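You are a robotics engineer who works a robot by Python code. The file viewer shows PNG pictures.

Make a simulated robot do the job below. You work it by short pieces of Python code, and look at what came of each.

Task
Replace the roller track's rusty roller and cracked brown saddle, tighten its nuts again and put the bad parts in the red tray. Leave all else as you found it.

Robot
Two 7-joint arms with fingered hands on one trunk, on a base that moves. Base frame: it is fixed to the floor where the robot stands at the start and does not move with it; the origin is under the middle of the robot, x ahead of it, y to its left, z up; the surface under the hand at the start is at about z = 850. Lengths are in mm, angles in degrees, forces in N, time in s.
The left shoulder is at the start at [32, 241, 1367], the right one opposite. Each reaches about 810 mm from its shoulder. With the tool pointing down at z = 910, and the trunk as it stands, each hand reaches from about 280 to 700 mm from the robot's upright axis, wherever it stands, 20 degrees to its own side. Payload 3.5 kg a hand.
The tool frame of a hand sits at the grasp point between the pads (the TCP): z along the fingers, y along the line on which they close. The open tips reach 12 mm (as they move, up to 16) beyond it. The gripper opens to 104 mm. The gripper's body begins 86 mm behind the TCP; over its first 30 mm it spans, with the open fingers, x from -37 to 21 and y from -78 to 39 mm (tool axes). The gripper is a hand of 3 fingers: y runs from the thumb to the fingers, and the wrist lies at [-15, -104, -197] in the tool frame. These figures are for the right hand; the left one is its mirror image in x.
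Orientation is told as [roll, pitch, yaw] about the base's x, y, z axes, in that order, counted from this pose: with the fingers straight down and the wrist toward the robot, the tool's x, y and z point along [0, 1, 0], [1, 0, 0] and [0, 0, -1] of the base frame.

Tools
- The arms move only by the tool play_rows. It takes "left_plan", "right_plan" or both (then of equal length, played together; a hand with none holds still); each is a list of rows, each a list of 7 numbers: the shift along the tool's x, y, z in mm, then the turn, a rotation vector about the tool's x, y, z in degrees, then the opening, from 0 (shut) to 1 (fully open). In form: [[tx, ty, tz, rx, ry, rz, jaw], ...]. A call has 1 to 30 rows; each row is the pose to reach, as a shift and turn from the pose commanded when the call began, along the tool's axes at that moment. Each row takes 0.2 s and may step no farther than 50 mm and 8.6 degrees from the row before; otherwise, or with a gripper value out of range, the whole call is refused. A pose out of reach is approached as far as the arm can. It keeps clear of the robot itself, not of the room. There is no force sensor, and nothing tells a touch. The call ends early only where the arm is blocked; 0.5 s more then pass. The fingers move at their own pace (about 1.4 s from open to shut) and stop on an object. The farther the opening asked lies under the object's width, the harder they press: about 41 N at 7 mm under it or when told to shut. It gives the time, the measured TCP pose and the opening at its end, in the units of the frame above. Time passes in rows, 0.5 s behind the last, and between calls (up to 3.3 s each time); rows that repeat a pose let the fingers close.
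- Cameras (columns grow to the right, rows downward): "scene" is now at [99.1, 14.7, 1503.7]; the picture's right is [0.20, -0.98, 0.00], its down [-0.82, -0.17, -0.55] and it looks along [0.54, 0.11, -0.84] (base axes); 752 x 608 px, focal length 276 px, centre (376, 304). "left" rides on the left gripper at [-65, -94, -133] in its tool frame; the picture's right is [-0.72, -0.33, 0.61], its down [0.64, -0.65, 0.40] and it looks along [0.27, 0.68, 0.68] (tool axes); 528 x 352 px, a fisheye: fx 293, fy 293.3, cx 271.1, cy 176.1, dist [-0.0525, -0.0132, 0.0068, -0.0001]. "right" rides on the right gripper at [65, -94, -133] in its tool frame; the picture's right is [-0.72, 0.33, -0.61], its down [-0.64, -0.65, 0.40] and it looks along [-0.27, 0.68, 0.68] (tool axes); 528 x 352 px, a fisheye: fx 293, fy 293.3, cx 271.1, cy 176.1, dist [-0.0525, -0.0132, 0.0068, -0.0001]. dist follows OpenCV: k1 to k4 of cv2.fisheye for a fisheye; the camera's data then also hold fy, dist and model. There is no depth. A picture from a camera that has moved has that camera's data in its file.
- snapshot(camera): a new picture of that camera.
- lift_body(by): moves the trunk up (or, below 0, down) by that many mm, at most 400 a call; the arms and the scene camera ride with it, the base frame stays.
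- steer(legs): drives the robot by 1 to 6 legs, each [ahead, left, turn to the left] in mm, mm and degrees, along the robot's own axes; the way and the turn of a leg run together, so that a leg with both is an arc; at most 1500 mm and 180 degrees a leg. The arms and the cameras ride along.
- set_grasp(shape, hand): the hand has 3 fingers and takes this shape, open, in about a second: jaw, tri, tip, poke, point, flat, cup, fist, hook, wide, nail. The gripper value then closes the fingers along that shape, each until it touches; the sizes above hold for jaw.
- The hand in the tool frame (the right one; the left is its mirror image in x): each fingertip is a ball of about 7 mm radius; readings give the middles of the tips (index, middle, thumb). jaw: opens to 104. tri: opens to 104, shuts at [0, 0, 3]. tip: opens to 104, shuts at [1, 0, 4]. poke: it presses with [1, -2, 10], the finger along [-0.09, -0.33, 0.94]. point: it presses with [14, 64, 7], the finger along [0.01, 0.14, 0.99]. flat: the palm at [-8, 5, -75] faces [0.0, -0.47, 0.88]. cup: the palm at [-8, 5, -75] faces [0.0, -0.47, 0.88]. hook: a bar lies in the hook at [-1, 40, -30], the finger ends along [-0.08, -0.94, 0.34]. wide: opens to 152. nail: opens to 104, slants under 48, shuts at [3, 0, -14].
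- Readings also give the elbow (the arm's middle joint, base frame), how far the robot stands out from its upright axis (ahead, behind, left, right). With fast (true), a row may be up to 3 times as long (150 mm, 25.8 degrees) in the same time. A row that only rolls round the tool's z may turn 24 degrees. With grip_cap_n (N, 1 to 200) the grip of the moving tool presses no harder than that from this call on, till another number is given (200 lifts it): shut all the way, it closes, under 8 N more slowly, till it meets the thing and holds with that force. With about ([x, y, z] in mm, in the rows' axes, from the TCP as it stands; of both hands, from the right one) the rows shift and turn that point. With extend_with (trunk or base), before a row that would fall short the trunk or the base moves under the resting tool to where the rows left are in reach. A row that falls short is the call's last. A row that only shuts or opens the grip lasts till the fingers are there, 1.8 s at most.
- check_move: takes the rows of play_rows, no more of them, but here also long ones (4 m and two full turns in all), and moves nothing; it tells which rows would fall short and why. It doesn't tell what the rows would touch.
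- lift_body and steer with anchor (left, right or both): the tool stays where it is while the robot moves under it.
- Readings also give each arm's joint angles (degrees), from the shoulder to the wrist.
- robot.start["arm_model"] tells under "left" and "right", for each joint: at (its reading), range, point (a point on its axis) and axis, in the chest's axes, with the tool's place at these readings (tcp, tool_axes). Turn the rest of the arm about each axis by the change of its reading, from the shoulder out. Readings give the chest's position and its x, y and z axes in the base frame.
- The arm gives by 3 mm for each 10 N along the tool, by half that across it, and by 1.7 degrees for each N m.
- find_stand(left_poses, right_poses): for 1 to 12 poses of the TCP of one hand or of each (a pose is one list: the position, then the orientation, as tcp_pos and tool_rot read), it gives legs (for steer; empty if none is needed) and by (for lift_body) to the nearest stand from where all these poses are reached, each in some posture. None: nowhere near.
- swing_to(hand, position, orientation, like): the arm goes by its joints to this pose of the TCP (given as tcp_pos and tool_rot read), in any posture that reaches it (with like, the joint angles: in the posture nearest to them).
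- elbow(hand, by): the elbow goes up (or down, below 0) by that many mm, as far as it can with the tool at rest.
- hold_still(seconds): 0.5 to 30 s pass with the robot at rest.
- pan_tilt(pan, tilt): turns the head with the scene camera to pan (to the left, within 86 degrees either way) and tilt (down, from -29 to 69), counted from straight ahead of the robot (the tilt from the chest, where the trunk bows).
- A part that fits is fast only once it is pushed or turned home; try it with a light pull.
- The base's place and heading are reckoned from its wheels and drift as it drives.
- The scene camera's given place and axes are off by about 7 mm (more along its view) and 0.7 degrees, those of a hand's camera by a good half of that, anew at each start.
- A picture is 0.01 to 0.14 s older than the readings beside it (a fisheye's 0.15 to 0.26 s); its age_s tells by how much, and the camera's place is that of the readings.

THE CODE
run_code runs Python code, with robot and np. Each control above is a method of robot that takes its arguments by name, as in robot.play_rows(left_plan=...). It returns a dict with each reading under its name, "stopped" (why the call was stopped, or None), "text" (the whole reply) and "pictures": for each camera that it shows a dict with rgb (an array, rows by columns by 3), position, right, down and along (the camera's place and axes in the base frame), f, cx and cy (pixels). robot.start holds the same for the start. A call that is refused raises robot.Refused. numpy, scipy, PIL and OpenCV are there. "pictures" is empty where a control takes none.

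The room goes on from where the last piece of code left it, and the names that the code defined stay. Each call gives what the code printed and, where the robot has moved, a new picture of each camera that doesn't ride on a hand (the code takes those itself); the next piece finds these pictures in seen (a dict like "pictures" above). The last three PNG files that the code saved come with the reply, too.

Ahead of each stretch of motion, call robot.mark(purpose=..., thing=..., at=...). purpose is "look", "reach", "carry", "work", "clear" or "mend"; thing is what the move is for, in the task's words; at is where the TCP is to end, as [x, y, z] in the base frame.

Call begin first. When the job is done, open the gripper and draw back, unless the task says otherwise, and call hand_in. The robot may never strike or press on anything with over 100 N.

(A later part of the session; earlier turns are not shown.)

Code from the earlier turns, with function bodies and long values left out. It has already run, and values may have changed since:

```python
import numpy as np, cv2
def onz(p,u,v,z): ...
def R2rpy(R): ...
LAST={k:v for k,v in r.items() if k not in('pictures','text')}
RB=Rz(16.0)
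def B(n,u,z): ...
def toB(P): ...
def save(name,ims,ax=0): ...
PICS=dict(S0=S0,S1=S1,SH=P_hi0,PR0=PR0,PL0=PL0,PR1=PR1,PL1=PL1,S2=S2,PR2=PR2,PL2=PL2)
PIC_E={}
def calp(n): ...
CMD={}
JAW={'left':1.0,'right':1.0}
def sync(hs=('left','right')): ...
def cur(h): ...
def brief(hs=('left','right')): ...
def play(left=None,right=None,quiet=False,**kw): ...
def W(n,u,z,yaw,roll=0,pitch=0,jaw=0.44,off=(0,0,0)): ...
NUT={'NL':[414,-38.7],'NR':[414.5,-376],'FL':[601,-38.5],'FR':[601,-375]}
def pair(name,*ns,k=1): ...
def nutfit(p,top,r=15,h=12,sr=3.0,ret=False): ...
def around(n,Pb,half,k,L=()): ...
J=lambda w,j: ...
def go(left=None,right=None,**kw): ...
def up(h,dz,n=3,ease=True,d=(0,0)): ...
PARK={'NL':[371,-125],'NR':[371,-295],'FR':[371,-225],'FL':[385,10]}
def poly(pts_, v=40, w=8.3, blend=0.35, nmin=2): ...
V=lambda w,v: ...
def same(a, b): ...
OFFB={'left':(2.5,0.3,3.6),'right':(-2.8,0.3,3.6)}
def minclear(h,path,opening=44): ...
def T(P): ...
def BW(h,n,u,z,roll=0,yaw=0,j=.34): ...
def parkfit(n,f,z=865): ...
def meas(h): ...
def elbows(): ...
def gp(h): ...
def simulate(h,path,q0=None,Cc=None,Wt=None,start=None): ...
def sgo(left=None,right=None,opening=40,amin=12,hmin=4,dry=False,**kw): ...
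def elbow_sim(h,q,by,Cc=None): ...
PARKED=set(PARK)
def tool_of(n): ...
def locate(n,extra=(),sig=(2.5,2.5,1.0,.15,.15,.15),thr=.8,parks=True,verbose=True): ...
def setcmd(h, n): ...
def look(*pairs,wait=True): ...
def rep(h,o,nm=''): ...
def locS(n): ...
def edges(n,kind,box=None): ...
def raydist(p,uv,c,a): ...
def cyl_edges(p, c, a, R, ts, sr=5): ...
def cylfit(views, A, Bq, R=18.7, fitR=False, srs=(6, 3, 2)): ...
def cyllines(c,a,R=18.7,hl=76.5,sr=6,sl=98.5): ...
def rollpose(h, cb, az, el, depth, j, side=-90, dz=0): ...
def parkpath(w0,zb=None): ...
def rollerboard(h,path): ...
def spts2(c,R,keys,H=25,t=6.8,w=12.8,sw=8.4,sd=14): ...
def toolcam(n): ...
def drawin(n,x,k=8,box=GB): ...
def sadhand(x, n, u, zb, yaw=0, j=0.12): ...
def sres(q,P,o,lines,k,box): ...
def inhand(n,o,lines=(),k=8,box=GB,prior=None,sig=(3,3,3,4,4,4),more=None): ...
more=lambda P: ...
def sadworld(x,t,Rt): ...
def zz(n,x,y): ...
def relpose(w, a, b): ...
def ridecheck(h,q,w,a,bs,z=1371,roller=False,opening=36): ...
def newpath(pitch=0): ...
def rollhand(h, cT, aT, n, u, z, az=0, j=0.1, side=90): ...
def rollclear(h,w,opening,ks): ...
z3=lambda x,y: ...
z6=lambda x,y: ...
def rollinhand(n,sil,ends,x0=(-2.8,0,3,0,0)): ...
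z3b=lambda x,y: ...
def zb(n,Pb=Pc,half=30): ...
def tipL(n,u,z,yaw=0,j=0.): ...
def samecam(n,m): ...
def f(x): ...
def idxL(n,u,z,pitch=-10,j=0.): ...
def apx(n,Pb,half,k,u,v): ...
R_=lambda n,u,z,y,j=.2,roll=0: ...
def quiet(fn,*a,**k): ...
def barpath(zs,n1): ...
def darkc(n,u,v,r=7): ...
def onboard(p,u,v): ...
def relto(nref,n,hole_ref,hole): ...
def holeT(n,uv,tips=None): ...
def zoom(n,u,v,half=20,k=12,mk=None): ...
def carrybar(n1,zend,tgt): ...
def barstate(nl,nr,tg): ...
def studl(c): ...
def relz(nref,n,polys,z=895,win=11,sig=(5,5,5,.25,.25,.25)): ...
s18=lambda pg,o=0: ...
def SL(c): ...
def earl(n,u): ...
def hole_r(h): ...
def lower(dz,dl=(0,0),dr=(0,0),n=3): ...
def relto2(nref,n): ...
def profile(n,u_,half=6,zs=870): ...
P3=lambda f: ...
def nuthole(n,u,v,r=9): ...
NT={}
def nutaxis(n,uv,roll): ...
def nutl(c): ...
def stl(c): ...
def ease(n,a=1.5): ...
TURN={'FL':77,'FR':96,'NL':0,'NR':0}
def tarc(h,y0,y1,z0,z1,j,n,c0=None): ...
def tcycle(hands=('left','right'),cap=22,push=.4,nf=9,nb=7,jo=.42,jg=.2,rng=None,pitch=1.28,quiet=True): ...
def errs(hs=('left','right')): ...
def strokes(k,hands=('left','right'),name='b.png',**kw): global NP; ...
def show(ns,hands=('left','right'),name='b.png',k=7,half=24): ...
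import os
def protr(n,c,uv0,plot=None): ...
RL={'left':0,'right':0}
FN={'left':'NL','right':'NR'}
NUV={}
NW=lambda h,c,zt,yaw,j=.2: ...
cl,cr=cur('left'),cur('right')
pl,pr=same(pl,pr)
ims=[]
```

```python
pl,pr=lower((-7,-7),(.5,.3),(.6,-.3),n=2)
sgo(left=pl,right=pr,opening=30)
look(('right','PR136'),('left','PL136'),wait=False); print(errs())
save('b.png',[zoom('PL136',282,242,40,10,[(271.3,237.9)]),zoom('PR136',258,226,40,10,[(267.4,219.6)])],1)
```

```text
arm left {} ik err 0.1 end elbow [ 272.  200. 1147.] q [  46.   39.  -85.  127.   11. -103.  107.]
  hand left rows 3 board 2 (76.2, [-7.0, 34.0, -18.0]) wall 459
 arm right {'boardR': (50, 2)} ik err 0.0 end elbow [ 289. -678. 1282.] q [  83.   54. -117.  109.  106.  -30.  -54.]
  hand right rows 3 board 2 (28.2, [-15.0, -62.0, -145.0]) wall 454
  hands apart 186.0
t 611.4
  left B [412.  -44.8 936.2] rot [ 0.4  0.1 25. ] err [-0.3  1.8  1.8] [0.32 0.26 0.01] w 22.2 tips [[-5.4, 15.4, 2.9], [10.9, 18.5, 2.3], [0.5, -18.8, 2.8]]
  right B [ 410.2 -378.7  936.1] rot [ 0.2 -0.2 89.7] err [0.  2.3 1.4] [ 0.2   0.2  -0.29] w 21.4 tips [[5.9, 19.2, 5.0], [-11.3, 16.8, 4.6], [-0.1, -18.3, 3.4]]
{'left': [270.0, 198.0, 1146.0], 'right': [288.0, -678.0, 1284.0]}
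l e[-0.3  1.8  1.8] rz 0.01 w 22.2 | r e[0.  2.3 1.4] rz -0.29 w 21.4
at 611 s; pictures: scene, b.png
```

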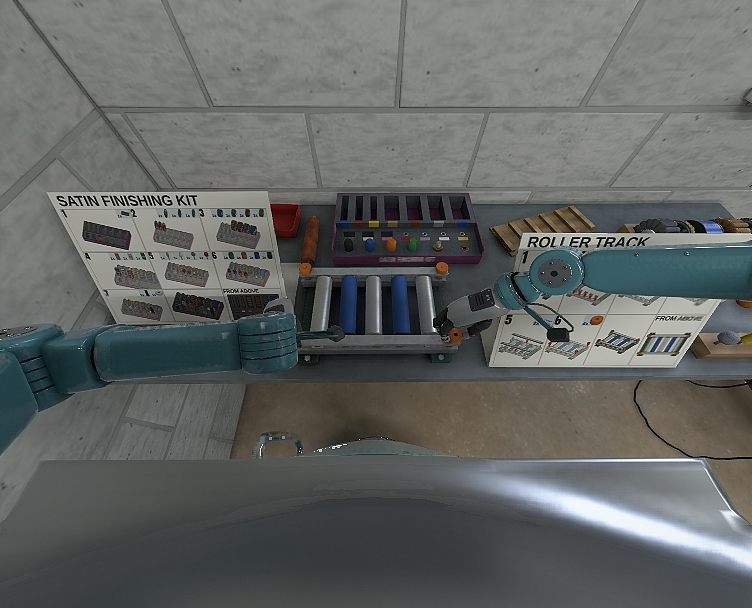

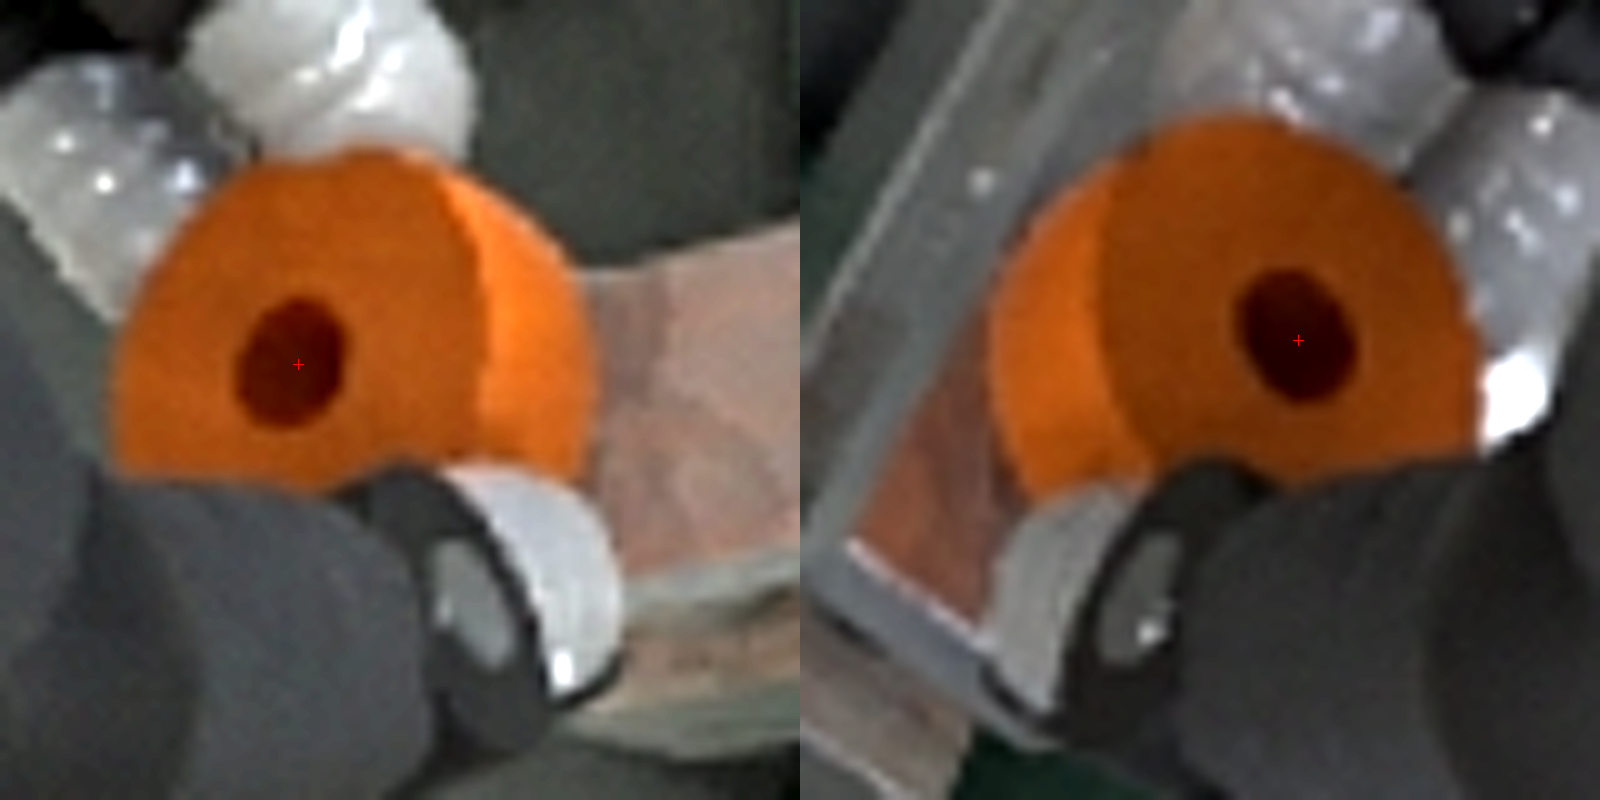

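```python
NT={'left':np.array([3.4,.9,-.6]),'right':np.array([-1.8,.3,-1.2])}
CC={h:toB(CMD[h][0]+CMD[h][1]@NT[h]) for h in CMD}; print(CC)
zl,zr=CC['left'][2]-6.3,CC['right'][2]-6.3
pl=[NW('left',CC['left'],z,25) for z in (zl+3.5,zl+1.2,zl,zl)]+[NW('left',CC['left'],zl-.55*s_,25-150*s_) for s_ in ease(15)]
pr=[NW('right',CC['right'],z,90) for z in (zr+3.5,zr+1.2,zr,zr)]+[NW('right',CC['right'],zr-.5*s_,90-140*s_) for s_ in ease(15)]
robot.mark(purpose='work',thing='nuts of the near bar',at=pl[-1][0].tolist())
sgo(left=pl,right=pr,opening=30)
TURN['NL']=150; TURN['NR']=140
look(('right','PR137'),('left','PL137'),wait=False); print(errs(),gp('left'),gp('right'),LAST['left_joint angles'],LAST['right_joint angles'])
locate('PL137'); locate('PR137')
save('b.png',[zoom('PL137',282,242,40,10,[(271.3,237.9)]),zoom('PR137',258,226,40,10,[(267.4,219.6)])],1)
```

```text
{'left': array([411.71221948, -43.19267762, 934.97669492]), 'right': array([ 412.01156376, -380.73526218,  935.85628367])}
 arm left {'wallL': (112, 10), 'boardL': (95, 18)} ik err 0.2 end elbow [ 331.  218. 1276.] q [  83.   43. -116.   95.  123.  -52.  -94.]
  hand left rows 19 board 5 (72.8, [12.0, 34.0, -18.0]) wall 340
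 arm right {'boardR': (47, 3)} ik err 0.2 end elbow [ 305. -586. 1156.] q [  53.   32.  -91.  119.   24. -114.  133.]
  hand right rows 19 board 2 (25.2, [-15.0, -62.0, -145.0]) wall 454
  hands apart 165.0
t 615.7
  left B [409.7 -37.9 930.7] rot [   0.2   -0.1 -125.1] err [0.3 2.6 3.2] [-0.2  -0.11 -0.09] w 22.0 tips [[-6.2, 15.5, 4.2], [11.2, 17.7, 3.8], [-0.2, -18.0, 2.8]]
  right B [ 414.1 -377.2  929.1] rot [  0.1   0.  -49.9] err [0.9 2.1 1.2] [ 0.06 -0.08  0.11] w 21.7 tips [[6.2, 17.9, 4.1], [-10.5, 15.8, 4.7], [0.0, -19.9, 3.1]]
{'left': [323.0, 227.0, 1263.0], 'right': [302.0, -584.0, 1153.0]}
l e[0.3 2.6 3.2] rz -0.09 w 22.0 | r e[0.9 2.1 1.2] rz 0.11 w 21.7 [411.3191285  -42.1849676  923.92669492] [ 411.24551932 -381.37804979  924.25628367] [79.4, 44.7, -110.0, 95.2, 119.4, -55.7, -92.5] [52.6, 31.8, -89.8, 119.4, 23.4, -115.0, 132.2]
PL137 {'bL': 0.0} 
   true tool - reading [ 0.8 -1.1  0.1]  true - CMD [0.6 1.8 2.7] [-0.19 -0.07 -0.11] ball [411.9 -40.4 926.6]
PR137 {'bR': 0.0} 
   true tool - reading [-0.5 -1.4  0.1]  true - CMD [-0.1  0.7  1.2] [ 0.13 -0.08  0.06] ball [ 411.2 -380.7  925.5]
at 616 s; pictures: scene, b.png
```

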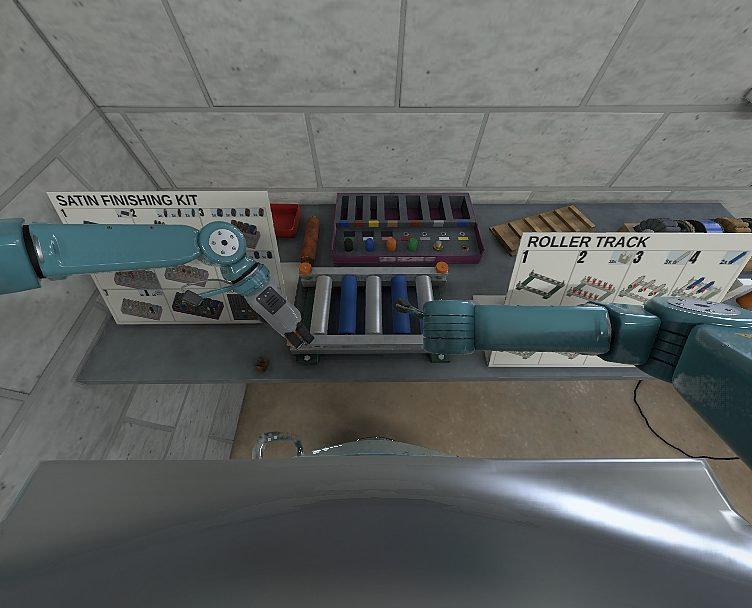

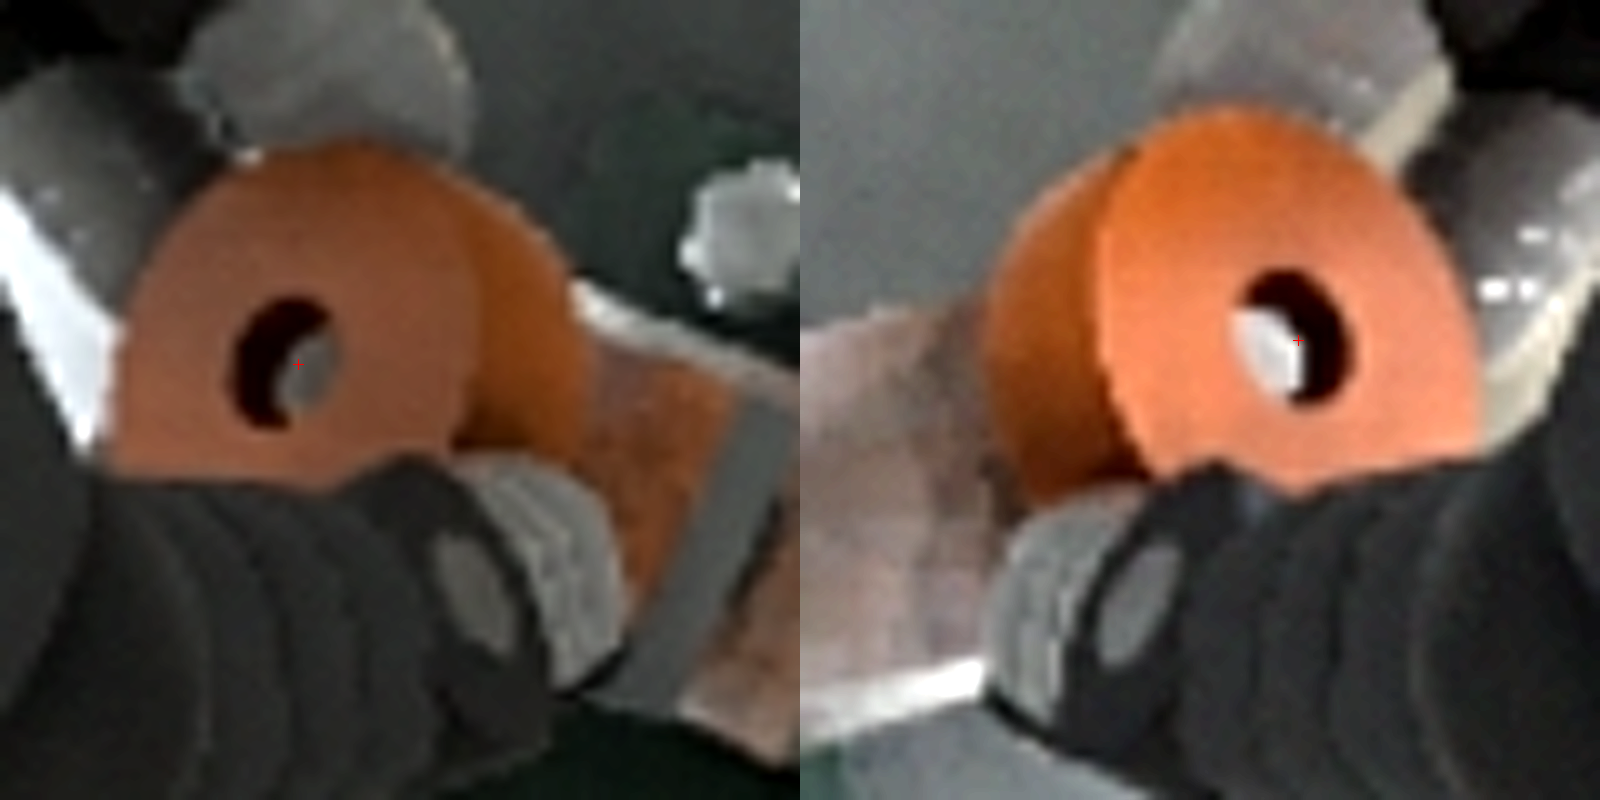

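```python
C2={'left':(411.8,-43.3),'right':(412.3,-379.9)}; RNG={'left':(25,-125),'right':(90,-55)}; YNOW={'left':-125,'right':-50}; ZB={'left':925.2,'right':925.5}; NP=138
strokes(4,name='a.png',nb=10,nf=13); os.remove('a.png'); print(elbows(),LAST['left_joint angles'],LAST['right_joint angles'])
show(range(NP-5,NP))
```

```text
138 {'left': 300, 'right': 285} l e[ 2.2 -2.9  2.2] rz 143.91 w 44.2 | r e[-4.7 -1.2  0.9] rz 129.71 w 41.5 t 619.5
CHECK left hand would fall short: row 6, 7, 8, 9, 10, 11, 12, 13, 14, 15, 16, 17, 18, 19 (row 6: joint 6, 7 at its end (1 is at the shoulder); short by 2.0 mm and 7.0 degrees; another posture of the arm reaches the last pose; with extend_with the robot looks for a place from which the rows are in reach)
left fingertips at the last pose, as now bent (base frame): [[449.0, 86.0, 925.0], [439.0, 99.0, 925.0], [398.0, 56.0, 926.0]]
right fingertips at the last pose, as now bent (base frame): [[505.0, -218.0, 925.0], [522.0, -217.0, 925.0], [513.0, -276.0, 926.0]]
Traceback (most recent call last):
  File "code252", line 2, in <module>
    strokes(4,name='a.png',nb=10,nf=13); os.remove('a.png'); print(elbows(),LAST['left_joint angles'],LAST['right_joint angles'])
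    ~~~~~~~^^^^^^^^^^^^^^^^^^^^^^^^^^^^
  File "code237", line 28, in strokes
    tcycle(hands,**kw); look(*[(h,'P'+h[0].upper()+str(NP)) for h in hands],wait=False)
    ~~~~~~^^^^^^^^^^^^
  File "code237", line 15, in tcycle
    go(**P,fast=True,grip_cap_n=cap,quiet=quiet)
    ~~^^^^^^^^^^^^^^^^^^^^^^^^^^^^^^^^^^^^^^^^^^
  File "code30", line 16, in go
    if not t.startswith('every'): print('CHECK',t); raise RuntimeError('check')
                                                    ^^^^^^^^^^^^^^^^^^^^^^^^^^^
RuntimeError: check
at 620 s; pictures: scene
```

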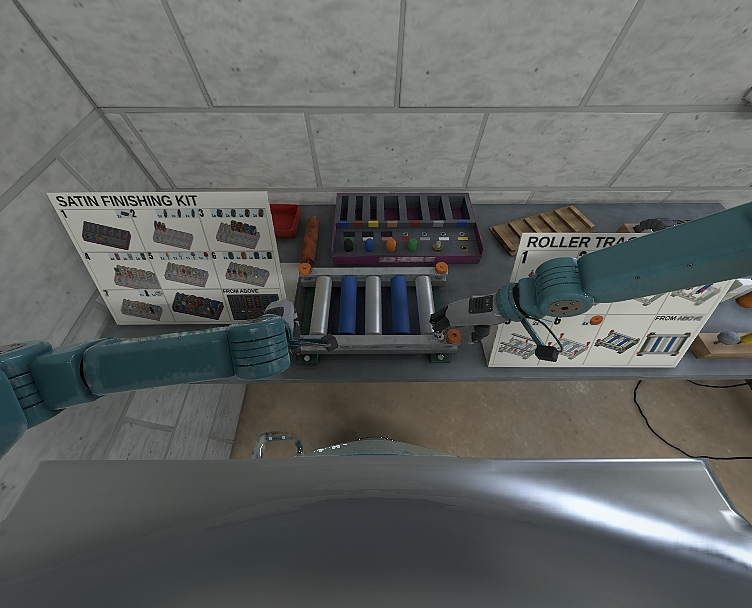

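```python
print({k:v for k,v in LAST.items() if 'stop' in k or 'short' in k})
r=robot.check_move(left_plan=[[0,0,0,0,0,0,.42]],right_plan=[[0,0,0,0,0,0,.42]]); print(r['text'])
brief(); print(LAST['left_joint angles'],LAST['right_joint angles'],elbows())
for h in CMD:
    p_,R_m=meas(h); print(h,toB(p_+R_m@OFFB[h]).round(1))
pair('a.png','PL138','PR138',k=1.8)
print([k for k in LAST])
```

```text
{'stopped': None, 'stopped in row 8 (left hand)': 'the arm was blocked; the commanded pose is now the measured one'}
every row is in reach
left fingertips at the last pose, as now bent (base frame): [[449.0, 86.0, 925.0], [439.0, 99.0, 925.0], [398.0, 56.0, 926.0]]
right fingertips at the last pose, as now bent (base frame): [[505.0, -218.0, 925.0], [522.0, -217.0, 925.0], [513.0, -276.0, 926.0]]
  left B [412.1 -44.5 930.1] rot [ 0.  -0.3 18.9] err [ 2.2 -2.9  2.2] [ -0.32  -0.24 143.91] w 44.2 tips [[-5.3, 29.7, 4.0], [11.1, 28.0, 4.1], [-1.2, -29.6, 3.3]]
  right B [ 409.7 -379.3  929.1] rot [ 0.   0.  74.7] err [-4.7 -1.2  0.9] [  0.     0.   129.71] w 41.5 tips [[5.9, 28.9, 4.0], [-10.8, 28.8, 3.6], [-0.4, -30.6, 2.5]]
[41.4, 41.6, -81.5, 127.9, 7.2, -98.2, 98.5] [102.3, 43.5, -147.3, 114.1, 68.3, -4.3, 3.8] {'left': [253.0, 212.0, 1141.0], 'right': [328.0, -646.0, 1343.0]}
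left [411.6 -42.1 926.5]
right [ 412.5 -379.7  925.5]
['stopped', 'clock', 'left_tcp_pos', 'left_tool_rot', 'left_width', 'left_shape', 'left_fingertips', 'left_joint angles', 'left_elbow', 'right_tcp_pos', 'right_tool_rot', 'right_width', 'right_shape', 'right_fingertips', 'right_joint angles', 'right_elbow', 'trunk travel left (down, up)', 'robot x, y, heading', 'stands out', 'chest position', 'chest axes', 'head pan, tilt', "left joints allow a turn about the tool's z of", "right joints allow a turn about the tool's z of", 'stopped in row 8 (left hand)', 'right hand out of reach, approached as far as the arm can']
at 620 s; pictures: scene, a.png
```

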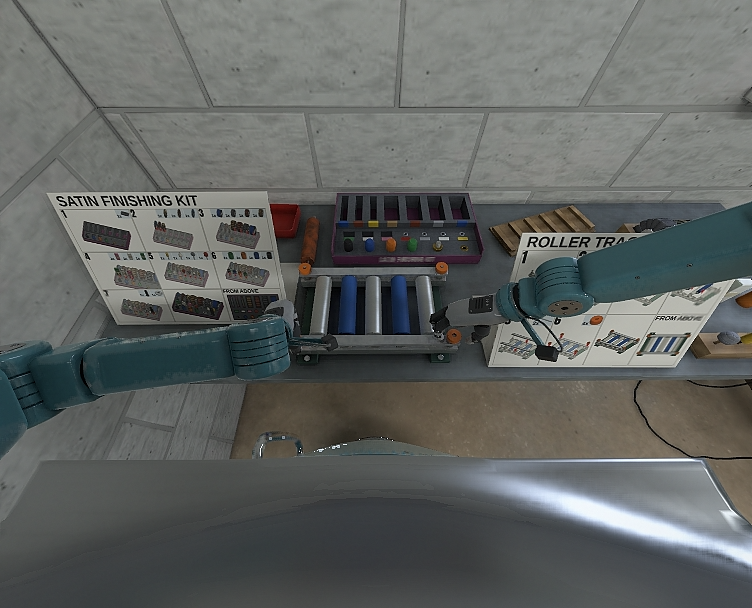

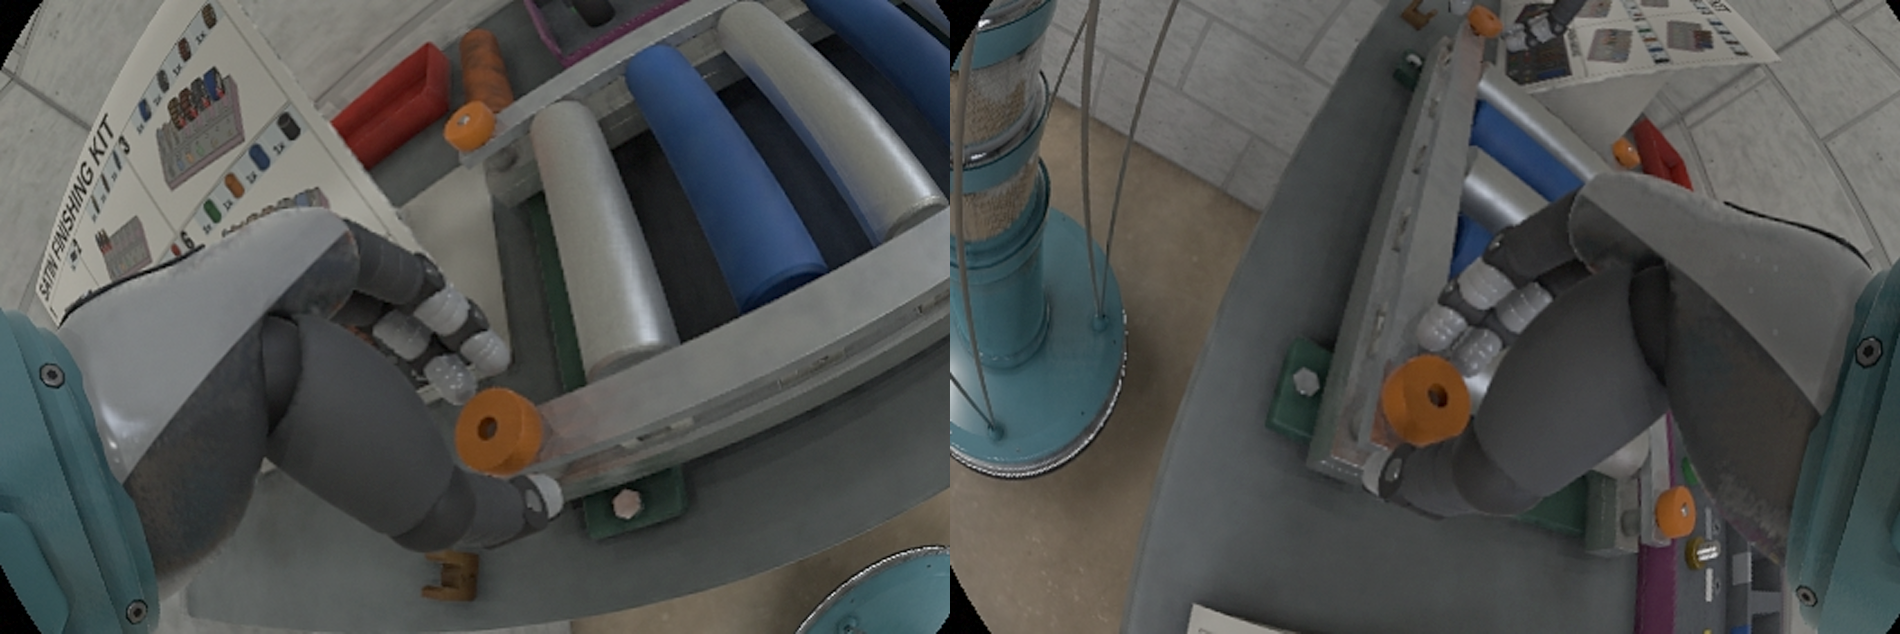

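```python
_play0=play
def upd(r):
    global LAST
    LAST={**{k:v for k,v in LAST.items() if 'out of reach' not in k and 'stopped in' not in k},**{k:v for k,v in r.items() if k not in('pictures','text')}}
    return r
def play(left=None,right=None,quiet=False,**kw):
    r=_play0(left,right,quiet=quiet,**kw)
    if any('out of reach' in k for k in r): print(r['text']); raise RuntimeError('short')
    return r
TURN['NL']=150; TURN['NR']=140; ZB={'left':925.2,'right':925.5}
CMD['left']=W(411.8,-43.2,925.15,-125+150*ease(10)[8],0,off=OFFB['left'])[:2]; sync(['right']); JAW['left']=JAW['right']=.42
for by in (-120,-160,-200):
    qr,el=elbow_sim('right',LAST['right_joint angles'],by); c=NUT['NR']; pth=[BW('right',*c,925,0,90)]
    for k_ in range(3): pth+=[BW('right',*c,925,0,y) for y in np.r_[np.linspace(90,-55,8)[1:],np.linspace(-55,90,8)[1:]]]
    o=simulate('right',pth,q0=qr); rep('right',o,'by %d %s'%(by,el)); print('     ',o[0][0].round(),o[7][0].round(),o[14][0].round())
pth=[BW('left',*NUT['NL'],925,0,25)]
for k_ in range(3): pth+=[BW('left',*NUT['NL'],925,0,y) for y in np.r_[np.linspace(25,-125,8)[1:],np.linspace(-125,25,8)[1:]]]
o=simulate('left',pth); rep('left',o); print([o[i][0].round() for i in (7,21,35)],np.min([x[0][2] for x in o]))
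for h,n_,uv in (('left','PL138',(270.5,238.3)),('right','PR138',(270.8,219.2))):
    PIC_E.pop(n_,None); o=nutfit(calp(n_),B(*NUT[FN[h]],930.3),14.6,12.5,sr=4); print(h,o[1:],toB(onz(calp(n_),*o[0],930.3)).round(1)); locate(n_)
```

```text
by -120 [ 239. -694. 1222.] clear 47@0/43 err 0.1 margin 0 elbow [ 220. -671. 1164.] q [ 36.  52. -57. 108.  83. -60. -51.]
      [ 58.  56. -86. 108.  93. -45. -51.] [   8.    8.  -38.  117.  -31. -114.   79.] [ 35.  51. -56. 108.  83. -60. -52.]
   by -160 [ 213. -687. 1182.] clear 47@0/43 err 0.1 margin 0 elbow [ 220. -671. 1164.] q [ 36.  52. -57. 108.  83. -60. -51.]
      [ 42.  54. -65. 108.  86. -55. -51.] [   8.    8.  -38.  117.  -31. -114.   79.] [ 35.  51. -56. 108.  83. -60. -52.]
   by -200 [ 189. -669. 1142.] clear 47@42/43 err 0.0 margin 2 elbow [ 215. -667. 1155.] q [ 33.  50. -53. 108.  82. -62. -52.]
      [ 29.  48. -47. 108.  80. -65. -52.] [   5.    3.  -34.  117.  -36. -111.   74.] [ 30.  49. -49. 108.  80. -64. -52.]
    clear 95@35/43 err 0.2 margin 12 elbow [ 274.  201. 1151.] q [  47.   40.  -88.  126.   11. -102.  108.]
[array([  78.,   45., -108.,   95.,  118.,  -57.,  -92.]), array([  80.,   44., -112.,   95.,  120.,  -55.,  -93.]), array([  83.,   43., -115.,   95.,  123.,  -53.,  -94.])] -133.3086355735758
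left (array([-3.21655531,  0.04050202]), np.float64(-0.426520638602203), 48, 0.4680560717750777) [412.9 -39.9 930.3]
PL138 {'bL': 0.2, 'lb02': 0.2, 'lb12': 0.5} 
   true tool - reading [-0.2 -2.4  0.1]  true - CMD [-0.  -1.2  0.8] [ 0.45  0.19 -0.9 ] ball [411.8 -44.3 926. ]
right (array([ 1.85482274, -2.1945858 ]), np.float64(-0.3095414831537638), 47, 0.358194514286082) [ 413.6 -377.3  930.3]
PR138 {'kw': 0.4, 'kg': 0.0, 'bL': 0.4, 'bR': 0.1, 'lb01': 0.1, 'lb02': 0.1, 'lb12': 0.2} 
   true tool - reading [-0.  -1.1 -0.1]  true - CMD [-0.1 -0.6 -0.1] [-0.   -0.04  0.04] ball [ 412.4 -380.4  925.4]
at 620 s; pictures: none, as the robot has not moved
```

```python
for by in (-40,-70,-100):
    ql,el=elbow_sim('left',LAST['left_joint angles'],by); pth=[BW('left',*NUT['NL'],925,0,25)]
    for k_ in range(10): pth+=[BW('left',*NUT['NL'],925,0,y) for y in np.r_[np.linspace(25,-125,8)[1:],np.linspace(-125,25,8)[1:]]]
    o=simulate('left',pth,q0=ql); rep('left',o,'by %d %s'%(by,el)); print('    ',o[7][0].round(),o[-8][0].round(),np.min([x[0][2] for x in o]).round())
qr,el=elbow_sim('right',LAST['right_joint angles'],-190); pth=[BW('right',*NUT['NR'],925,0,90)]
for k_ in range(10): pth+=[BW('right',*NUT['NR'],925,0,y) for y in np.r_[np.linspace(90,-55,8)[1:],np.linspace(-55,90,8)[1:]]]
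o=simulate('right',pth,q0=qr); rep('right',o); print('    ',o[7][0].round(),o[-8][0].round(),np.min([x[0][2] for x in o]).round())
```

```text
by -40 [ 208.  196. 1100.] clear 95@133/141 err 0.2 margin 11 elbow [ 274.  201. 1150.] q [  47.   40.  -87.  126.   11. -102.  108.]
     [ 63.  46. -87.  95. 106. -67. -87.] [  84.   43. -116.   95.  124.  -52.  -95.] -136.0
   by -70 [ 169.  172. 1070.] clear 95@133/141 err 0.2 margin 11 elbow [ 244.  196. 1122.] q [  37.   38.  -76.  126.    5. -103.   99.]
     [ 53.  45. -72.  95.  99. -75. -85.] [ 71.  46. -98.  95. 112. -61. -89.] -104.0
   by -100 [ 117.  121. 1040.] clear 95@133/141 err 0.2 margin 12 elbow [ 188.  171. 1075.] q [  19.   32.  -56.  126.   -6. -103.   82.]
     [ 42.  41. -57.  95.  91. -84. -84.] [ 55.  45. -76.  95. 100. -73. -85.] -76.0
    clear 47@42/141 err 0.0 margin 0 elbow [ 220. -671. 1164.] q [ 36.  52. -57. 108.  83. -60. -51.]
     [   7.    6.  -37.  117.  -33. -113.   77.] [   8.    9.  -39.  117.  -30. -115.   80.] -57.0
at 620 s; pictures: none, as the robot has not moved
```

```python
setcmd('right','PR138')
robot.mark(purpose='work',thing='nuts of the near bar',at=BW('left',*NUT['NL'],922)[0].tolist())
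r=upd(robot.elbow(hand='right',by=-190)); print(r['stopped']); r=upd(robot.elbow(hand='left',by=-75)); print(r['stopped'],elbows(),errs())
C2={'left':(411.9,-43.0),'right':(412.5,-379.3)}; ZB={'left':925.2,'right':925.8}; YNOW={'left':-125+150*ease(10)[8],'right':R2rpy(RB.T@CMD['right'][1])[2]}; print(YNOW); NP=139
strokes(1,name='a.png',nb=3,nf=13)
strokes(3,name='a.png',nb=10,nf=13); os.remove('a.png'); print(elbows(),LAST['left_joint angles'],LAST['right_joint angles'])
show([137]+list(range(NP-4,NP)))
```

```text
None
None {'left': [169.0, 172.0, 1071.0], 'right': [193.0, -671.0, 1146.0]} l e[-0.4  0.7  1.5] rz -0.20 w 44.0 | r e[-1.2  2.6 -0.5] rz -0.00 w 41.5
{'left': np.float64(19.117647058823536), 'right': np.float64(74.71317488040049)}
139 {'left': 300, 'right': 285} l e[0.5 2.5 1.8] rz -0.09 w 21.7 | r e[0.1 3.3 1.3] rz -0.69 w 21.8 t 628.4
140 {'left': 450, 'right': 430} l e[-0.5  2.   1.2] rz 0.31 w 23.4 | r e[0.1 2.4 0.9] rz -0.39 w 22.6 t 635.7
141 {'left': 600, 'right': 575} l e[0.6 0.6 2.1] rz -0.19 w 23.6 | r e[-0.   2.4  0.9] rz -0.09 w 21.6 t 643.2
142 {'left': 750, 'right': 720} l e[-1.5  2.1  1.2] rz 0.01 w 24.1 | r e[0.8 1.8 1.2] rz -0.19 w 22.7 t 650.7
{'left': [289.0, 223.0, 1196.0], 'right': [148.0, -472.0, 1035.0]} [57.1, 45.5, -78.9, 94.3, 102.3, -71.3, -86.2] [8.3, 8.1, -38.9, 116.5, -30.2, -114.6, 80.4]
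at 651 s; pictures: scene, b.png
```

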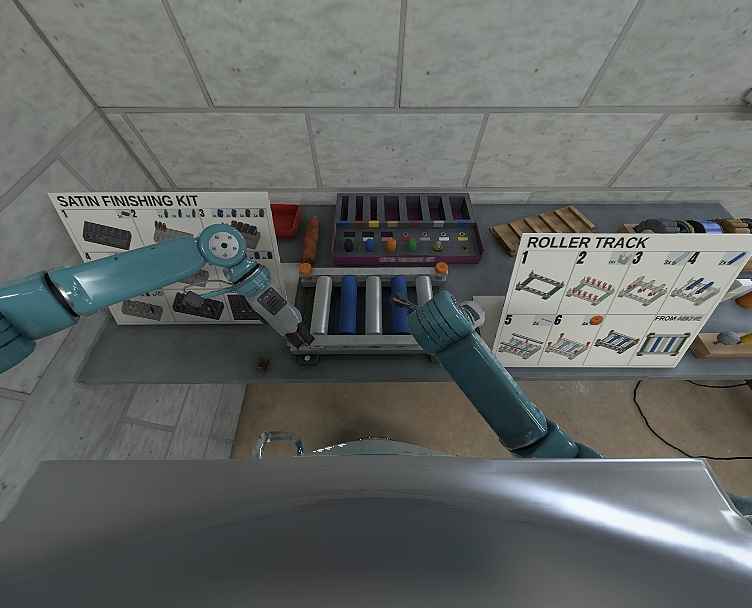

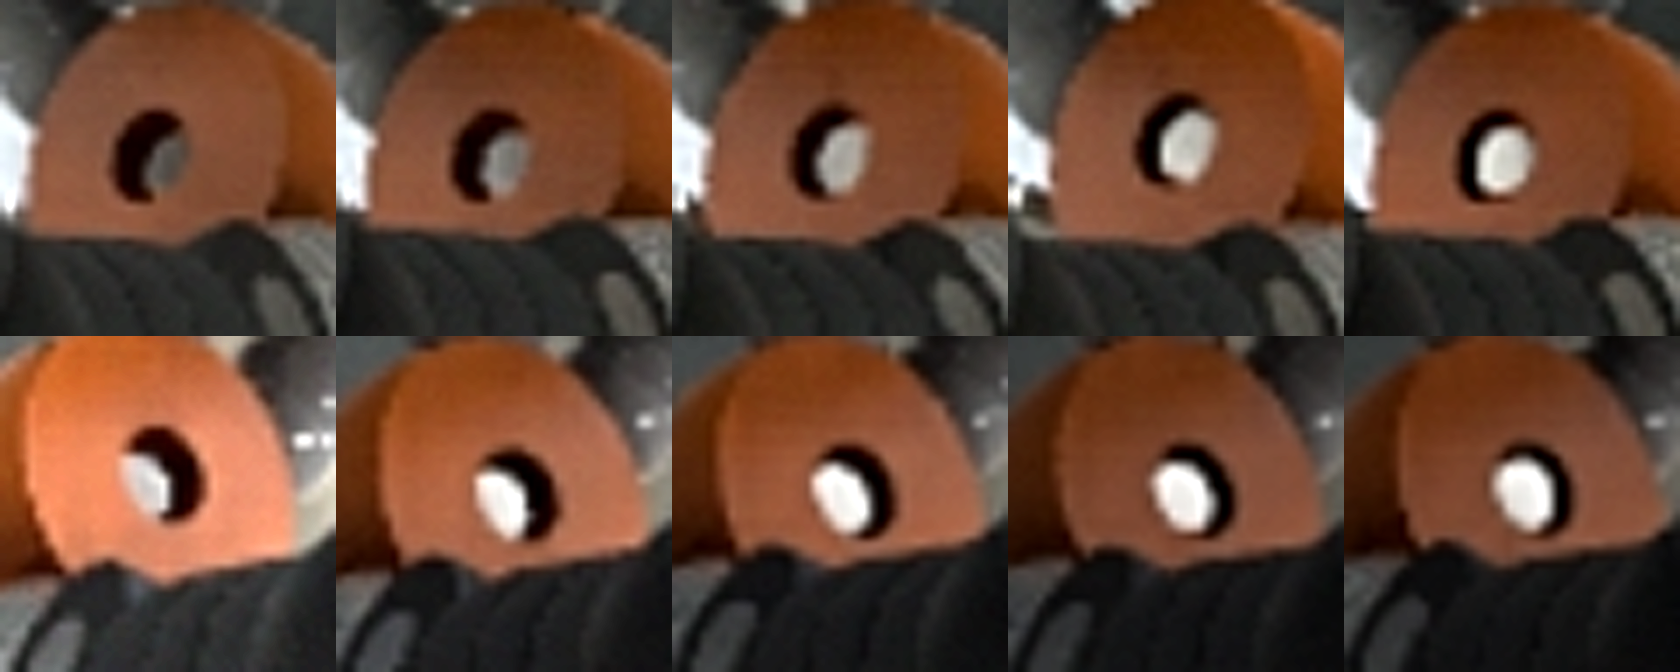

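```python
for i in range(5):
    ZB['left']=max(ZB['left'],921.4); ZB['right']=max(ZB['right'],921.9)
    strokes(1,name='a.png',nb=10,nf=13,push=.2)
    print('     ',LAST['left_fingertips'],LAST['right_fingertips'],protr('PL%d'%(NP-1),NUT['NL'],(271,238)),protr('PR%d'%(NP-1),NUT['NR'],(269,222)))
os.remove('a.png'); print(elbows(),LAST['left_joint angles'],LAST['right_joint angles'])
print('orig',protr('PL8',NUT['NL'],(271,238)),protr('PR8',NUT['NR'],(269,222)))
show(list(range(NP-4,NP))+[8])
```

```text
143 {'left': 900, 'right': 865} l e[0.2 2.2 0.3] rz 0.21 w 21.8 | r e[1.3 1.6 1.3] rz -0.59 w 22.1 t 658.2
      [[-5.4, 15.9, 3.7], [10.7, 16.5, 3.3], [-1.0, -18.5, 1.9]] [[6.5, 16.4, 4.4], [-11.2, 17.7, 4.2], [-0.2, -18.8, 3.6]] (np.float64(14.2), np.float64(7.9), np.float64(1.08)) (np.float64(14.1), np.float64(8.0), np.float64(1.09))
144 {'left': 1050, 'right': 1010} l e[0.9 2.6 2.1] rz 0.11 w 22.5 | r e[0.6 3.4 1. ] rz -0.69 w 23.2 t 665.7
      [[-5.4, 17.5, 3.4], [10.7, 18.8, 4.4], [-1.6, -17.1, 1.6]] [[6.1, 16.3, 3.9], [-11.2, 17.7, 4.2], [-0.2, -18.8, 3.6]] (np.float64(13.5), np.float64(8.4), np.float64(1.07)) (np.float64(13.6), np.float64(8.2), np.float64(1.1))
145 {'left': 1200, 'right': 1155} l e[-0.5  2.   2.4] rz 0.21 w 22.5 | r e[0.4 3.5 1. ] rz -0.19 w 22.3 t 673.9
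      [[-6.6, 17.0, 3.7], [11.1, 17.8, 4.4], [-0.3, -19.8, 2.7]] [[6.1, 16.3, 3.9], [-11.2, 17.7, 4.2], [-0.1, -20.8, 3.0]] (np.float64(13.3), np.float64(8.7), np.float64(1.07)) (np.float64(12.9), np.float64(8.8), np.float64(1.11))
146 {'left': 1350, 'right': 1300} l e[-0.4  3.   1.3] rz -0.19 w 23.6 | r e[-0.6  2.6  1.5] rz -0.39 w 23.2 t 681.5
      [[-6.4, 17.5, 3.3], [10.7, 18.3, 3.0], [-0.5, -19.6, 3.4]] [[6.8, 18.2, 4.0], [-11.2, 17.7, 4.2], [-0.4, -19.3, 3.3]] (np.float64(12.6), np.float64(9.2), np.float64(1.09)) (np.float64(12.6), np.float64(8.9), np.float64(1.11))
147 {'left': 1500, 'right': 1445} l e[-0.4  2.9  1.7] rz 0.01 w 22.9 | r e[1.3 2.9 1.2] rz -0.69 w 22.8 t 689.0
      [[-6.4, 17.5, 3.3], [10.9, 18.5, 3.5], [-0.5, -19.6, 3.4]] [[5.7, 17.3, 3.9], [-11.2, 17.7, 4.2], [0.0, -20.0, 3.8]] (np.float64(12.1), np.float64(9.3), np.float64(1.08)) (np.float64(12.3), np.float64(9.2), np.float64(1.12))
{'left': [293.0, 226.0, 1205.0], 'right': [151.0, -480.0, 1033.0]} [59.6, 45.7, -82.9, 94.2, 103.9, -69.0, -86.7] [9.2, 8.9, -39.9, 115.9, -28.9, -115.2, 82.1]
orig (np.float64(12.7), np.float64(8.3), np.float64(1.06)) (np.float64(12.4), np.float64(9.0), np.float64(1.09))
at 689 s; pictures: scene, b.png
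```

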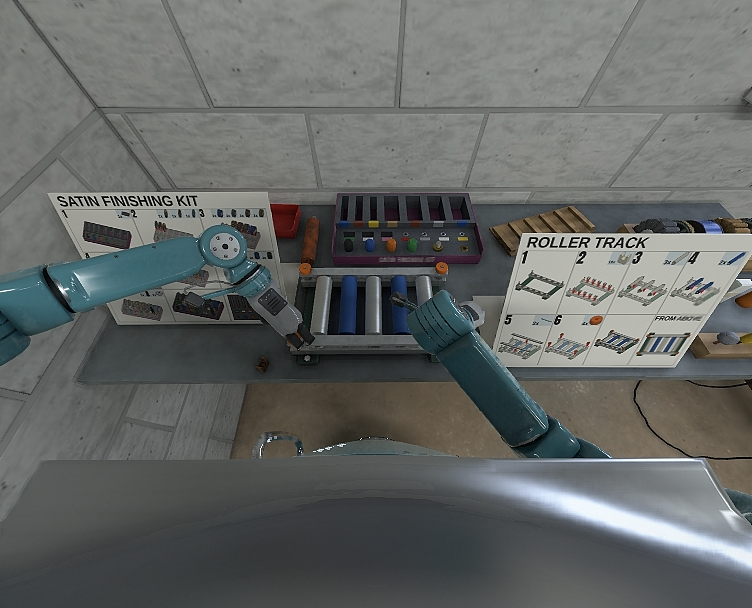

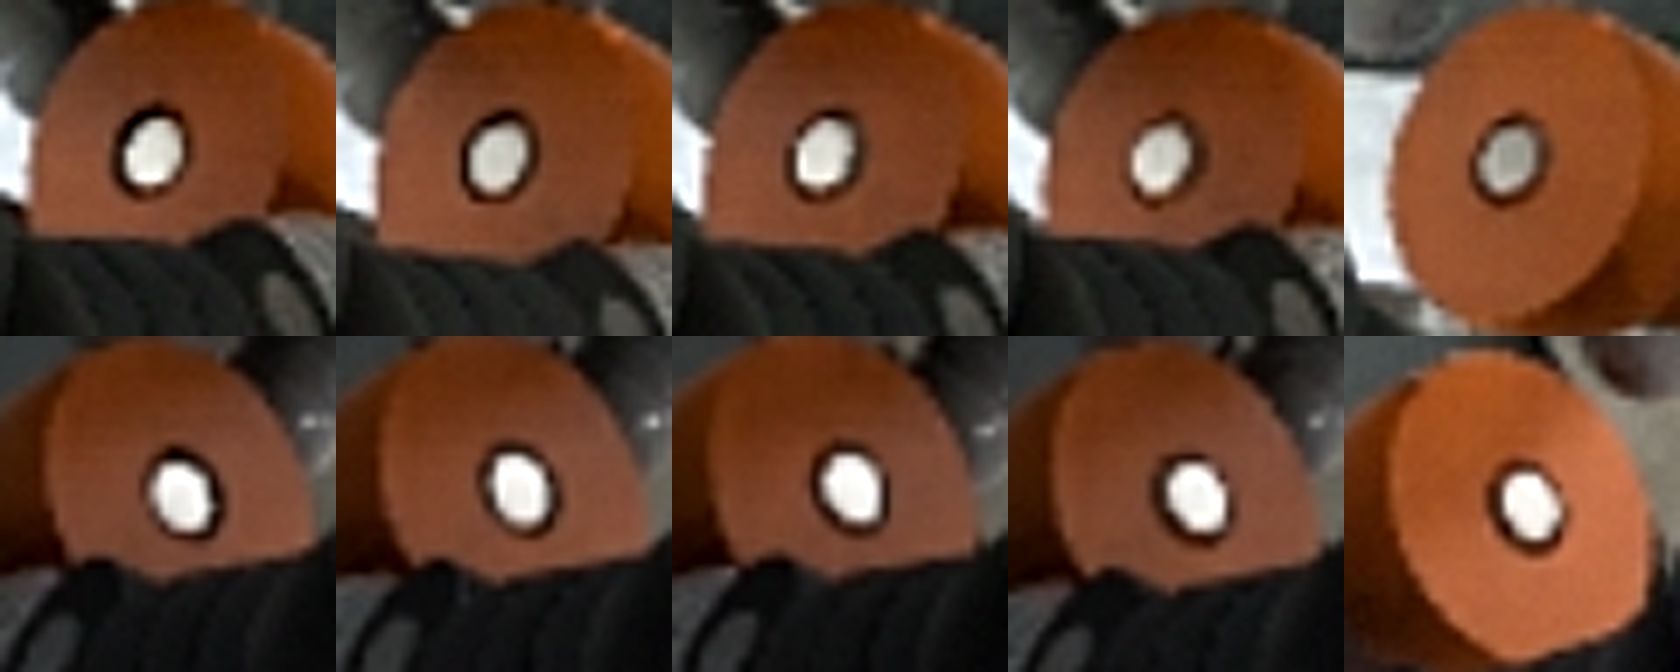

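```python
ZB={'left':921.2,'right':921.6}
strokes(1,name='a.png',nb=10,nf=16,push=0,cap=30,jg=.18,pitch=.6); os.remove('a.png')
print('     ',LAST['left_fingertips'],LAST['right_fingertips'],protr('PL%d'%(NP-1),NUT['NL'],(271,238)),protr('PR%d'%(NP-1),NUT['NR'],(269,222)))
show(list(range(NP-2,NP))+[8],half=36)
```

```text
148 {'left': 1650, 'right': 1590} l e[-4.7  1.2  2.2] rz -0.09 w 16.6 | r e[3.6 4.5 1.4] rz -0.19 w 19.8 t 696.9
      [[-5.4, 12.5, 3.4], [11.0, 15.5, 4.0], [-12.1, -4.3, -1.2]] [[5.8, 13.3, 2.5], [-10.3, 20.1, 5.1], [3.8, -16.1, 2.1]] (np.float64(4.2), np.float64(8.6), np.float64(1.09)) (np.float64(12.9), np.float64(12.3), np.float64(1.1))
at 697 s; pictures: scene, b.png
```

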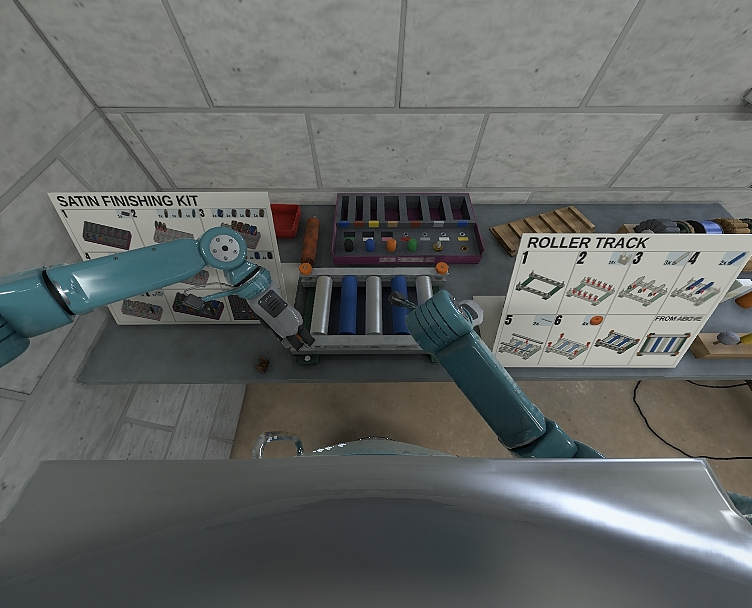

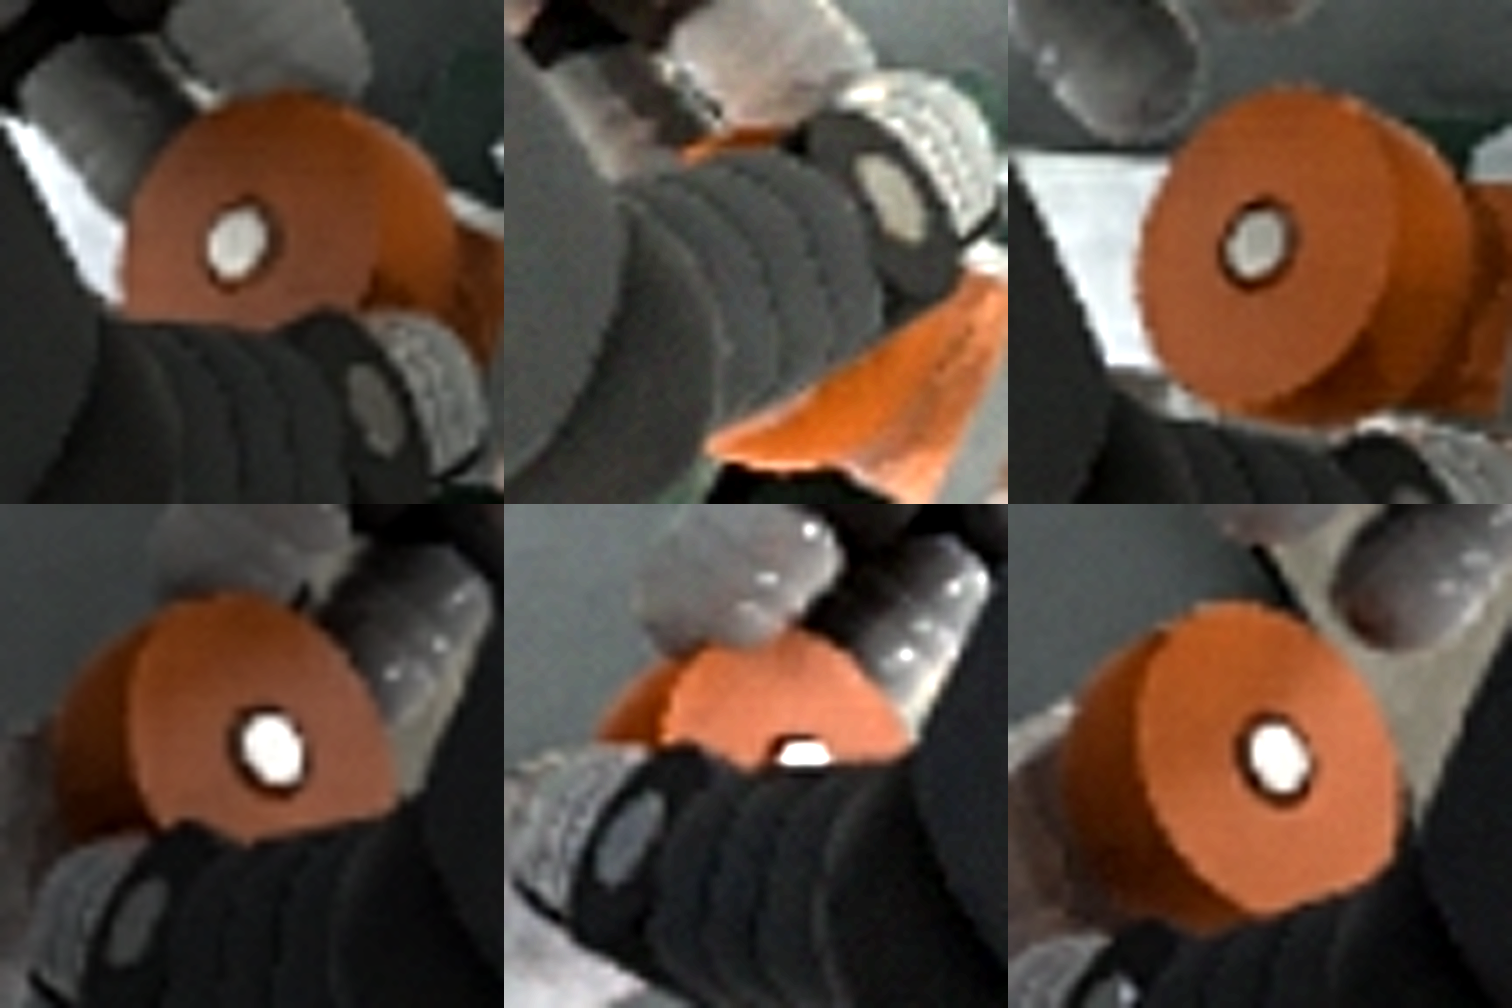

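```python
go(left=[J(cur('left'),.42)],right=[J(cur('right'),.42)])
look(('left','PL149'),('right','PR149')); NP=150
for i in (149,147,8): print(i,protr('PL%d'%i,NUT['NL'],(271,238)),protr('PR%d'%i,NUT['NR'],(269,222)))
show([149,147,8],k=10,half=30)
print([(k,PICS[k]['state']['clock']) for k in PICS if k[:2]=='PL' and k[2:].isdigit() and int(k[2:])<10])
```

```text
t 698.7
  left B [409.9 -39.9 926. ] rot [   0.    -0.1 -125.1] err [-0.1  1.5  1.4] [-0.08  0.06 -0.09] w 43.5 tips [[-5.2, 27.5, 3.8], [11.0, 29.0, 4.2], [0.9, -29.7, 2.6]]
  right B [ 415.  -374.4  925.4] rot [  0.1  -0.1 -54.8] err [0.4 3.1 0.4] [-0.02 -0.14  0.21] w 43.7 tips [[5.8, 28.5, 4.3], [-11.2, 28.9, 4.5], [0.4, -30.1, 3.0]]
149 (np.float64(11.6), np.float64(10.1), np.float64(1.08)) (np.float64(11.8), np.float64(10.2), np.float64(1.12))
147 (np.float64(12.1), np.float64(9.3), np.float64(1.08)) (np.float64(12.3), np.float64(9.2), np.float64(1.12))
8 (np.float64(12.7), np.float64(8.3), np.float64(1.06)) (np.float64(12.4), np.float64(9.0), np.float64(1.09))
Traceback (most recent call last):
  File "code259", line 5, in <module>
    print([(k,PICS[k]['state']['clock']) for k in PICS if k[:2]=='PL' and k[2:].isdigit() and int(k[2:])<10])
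              ~~~~~~~^^^^^^^^^
KeyError: 'state'
at 699 s; pictures: scene, b.png
```

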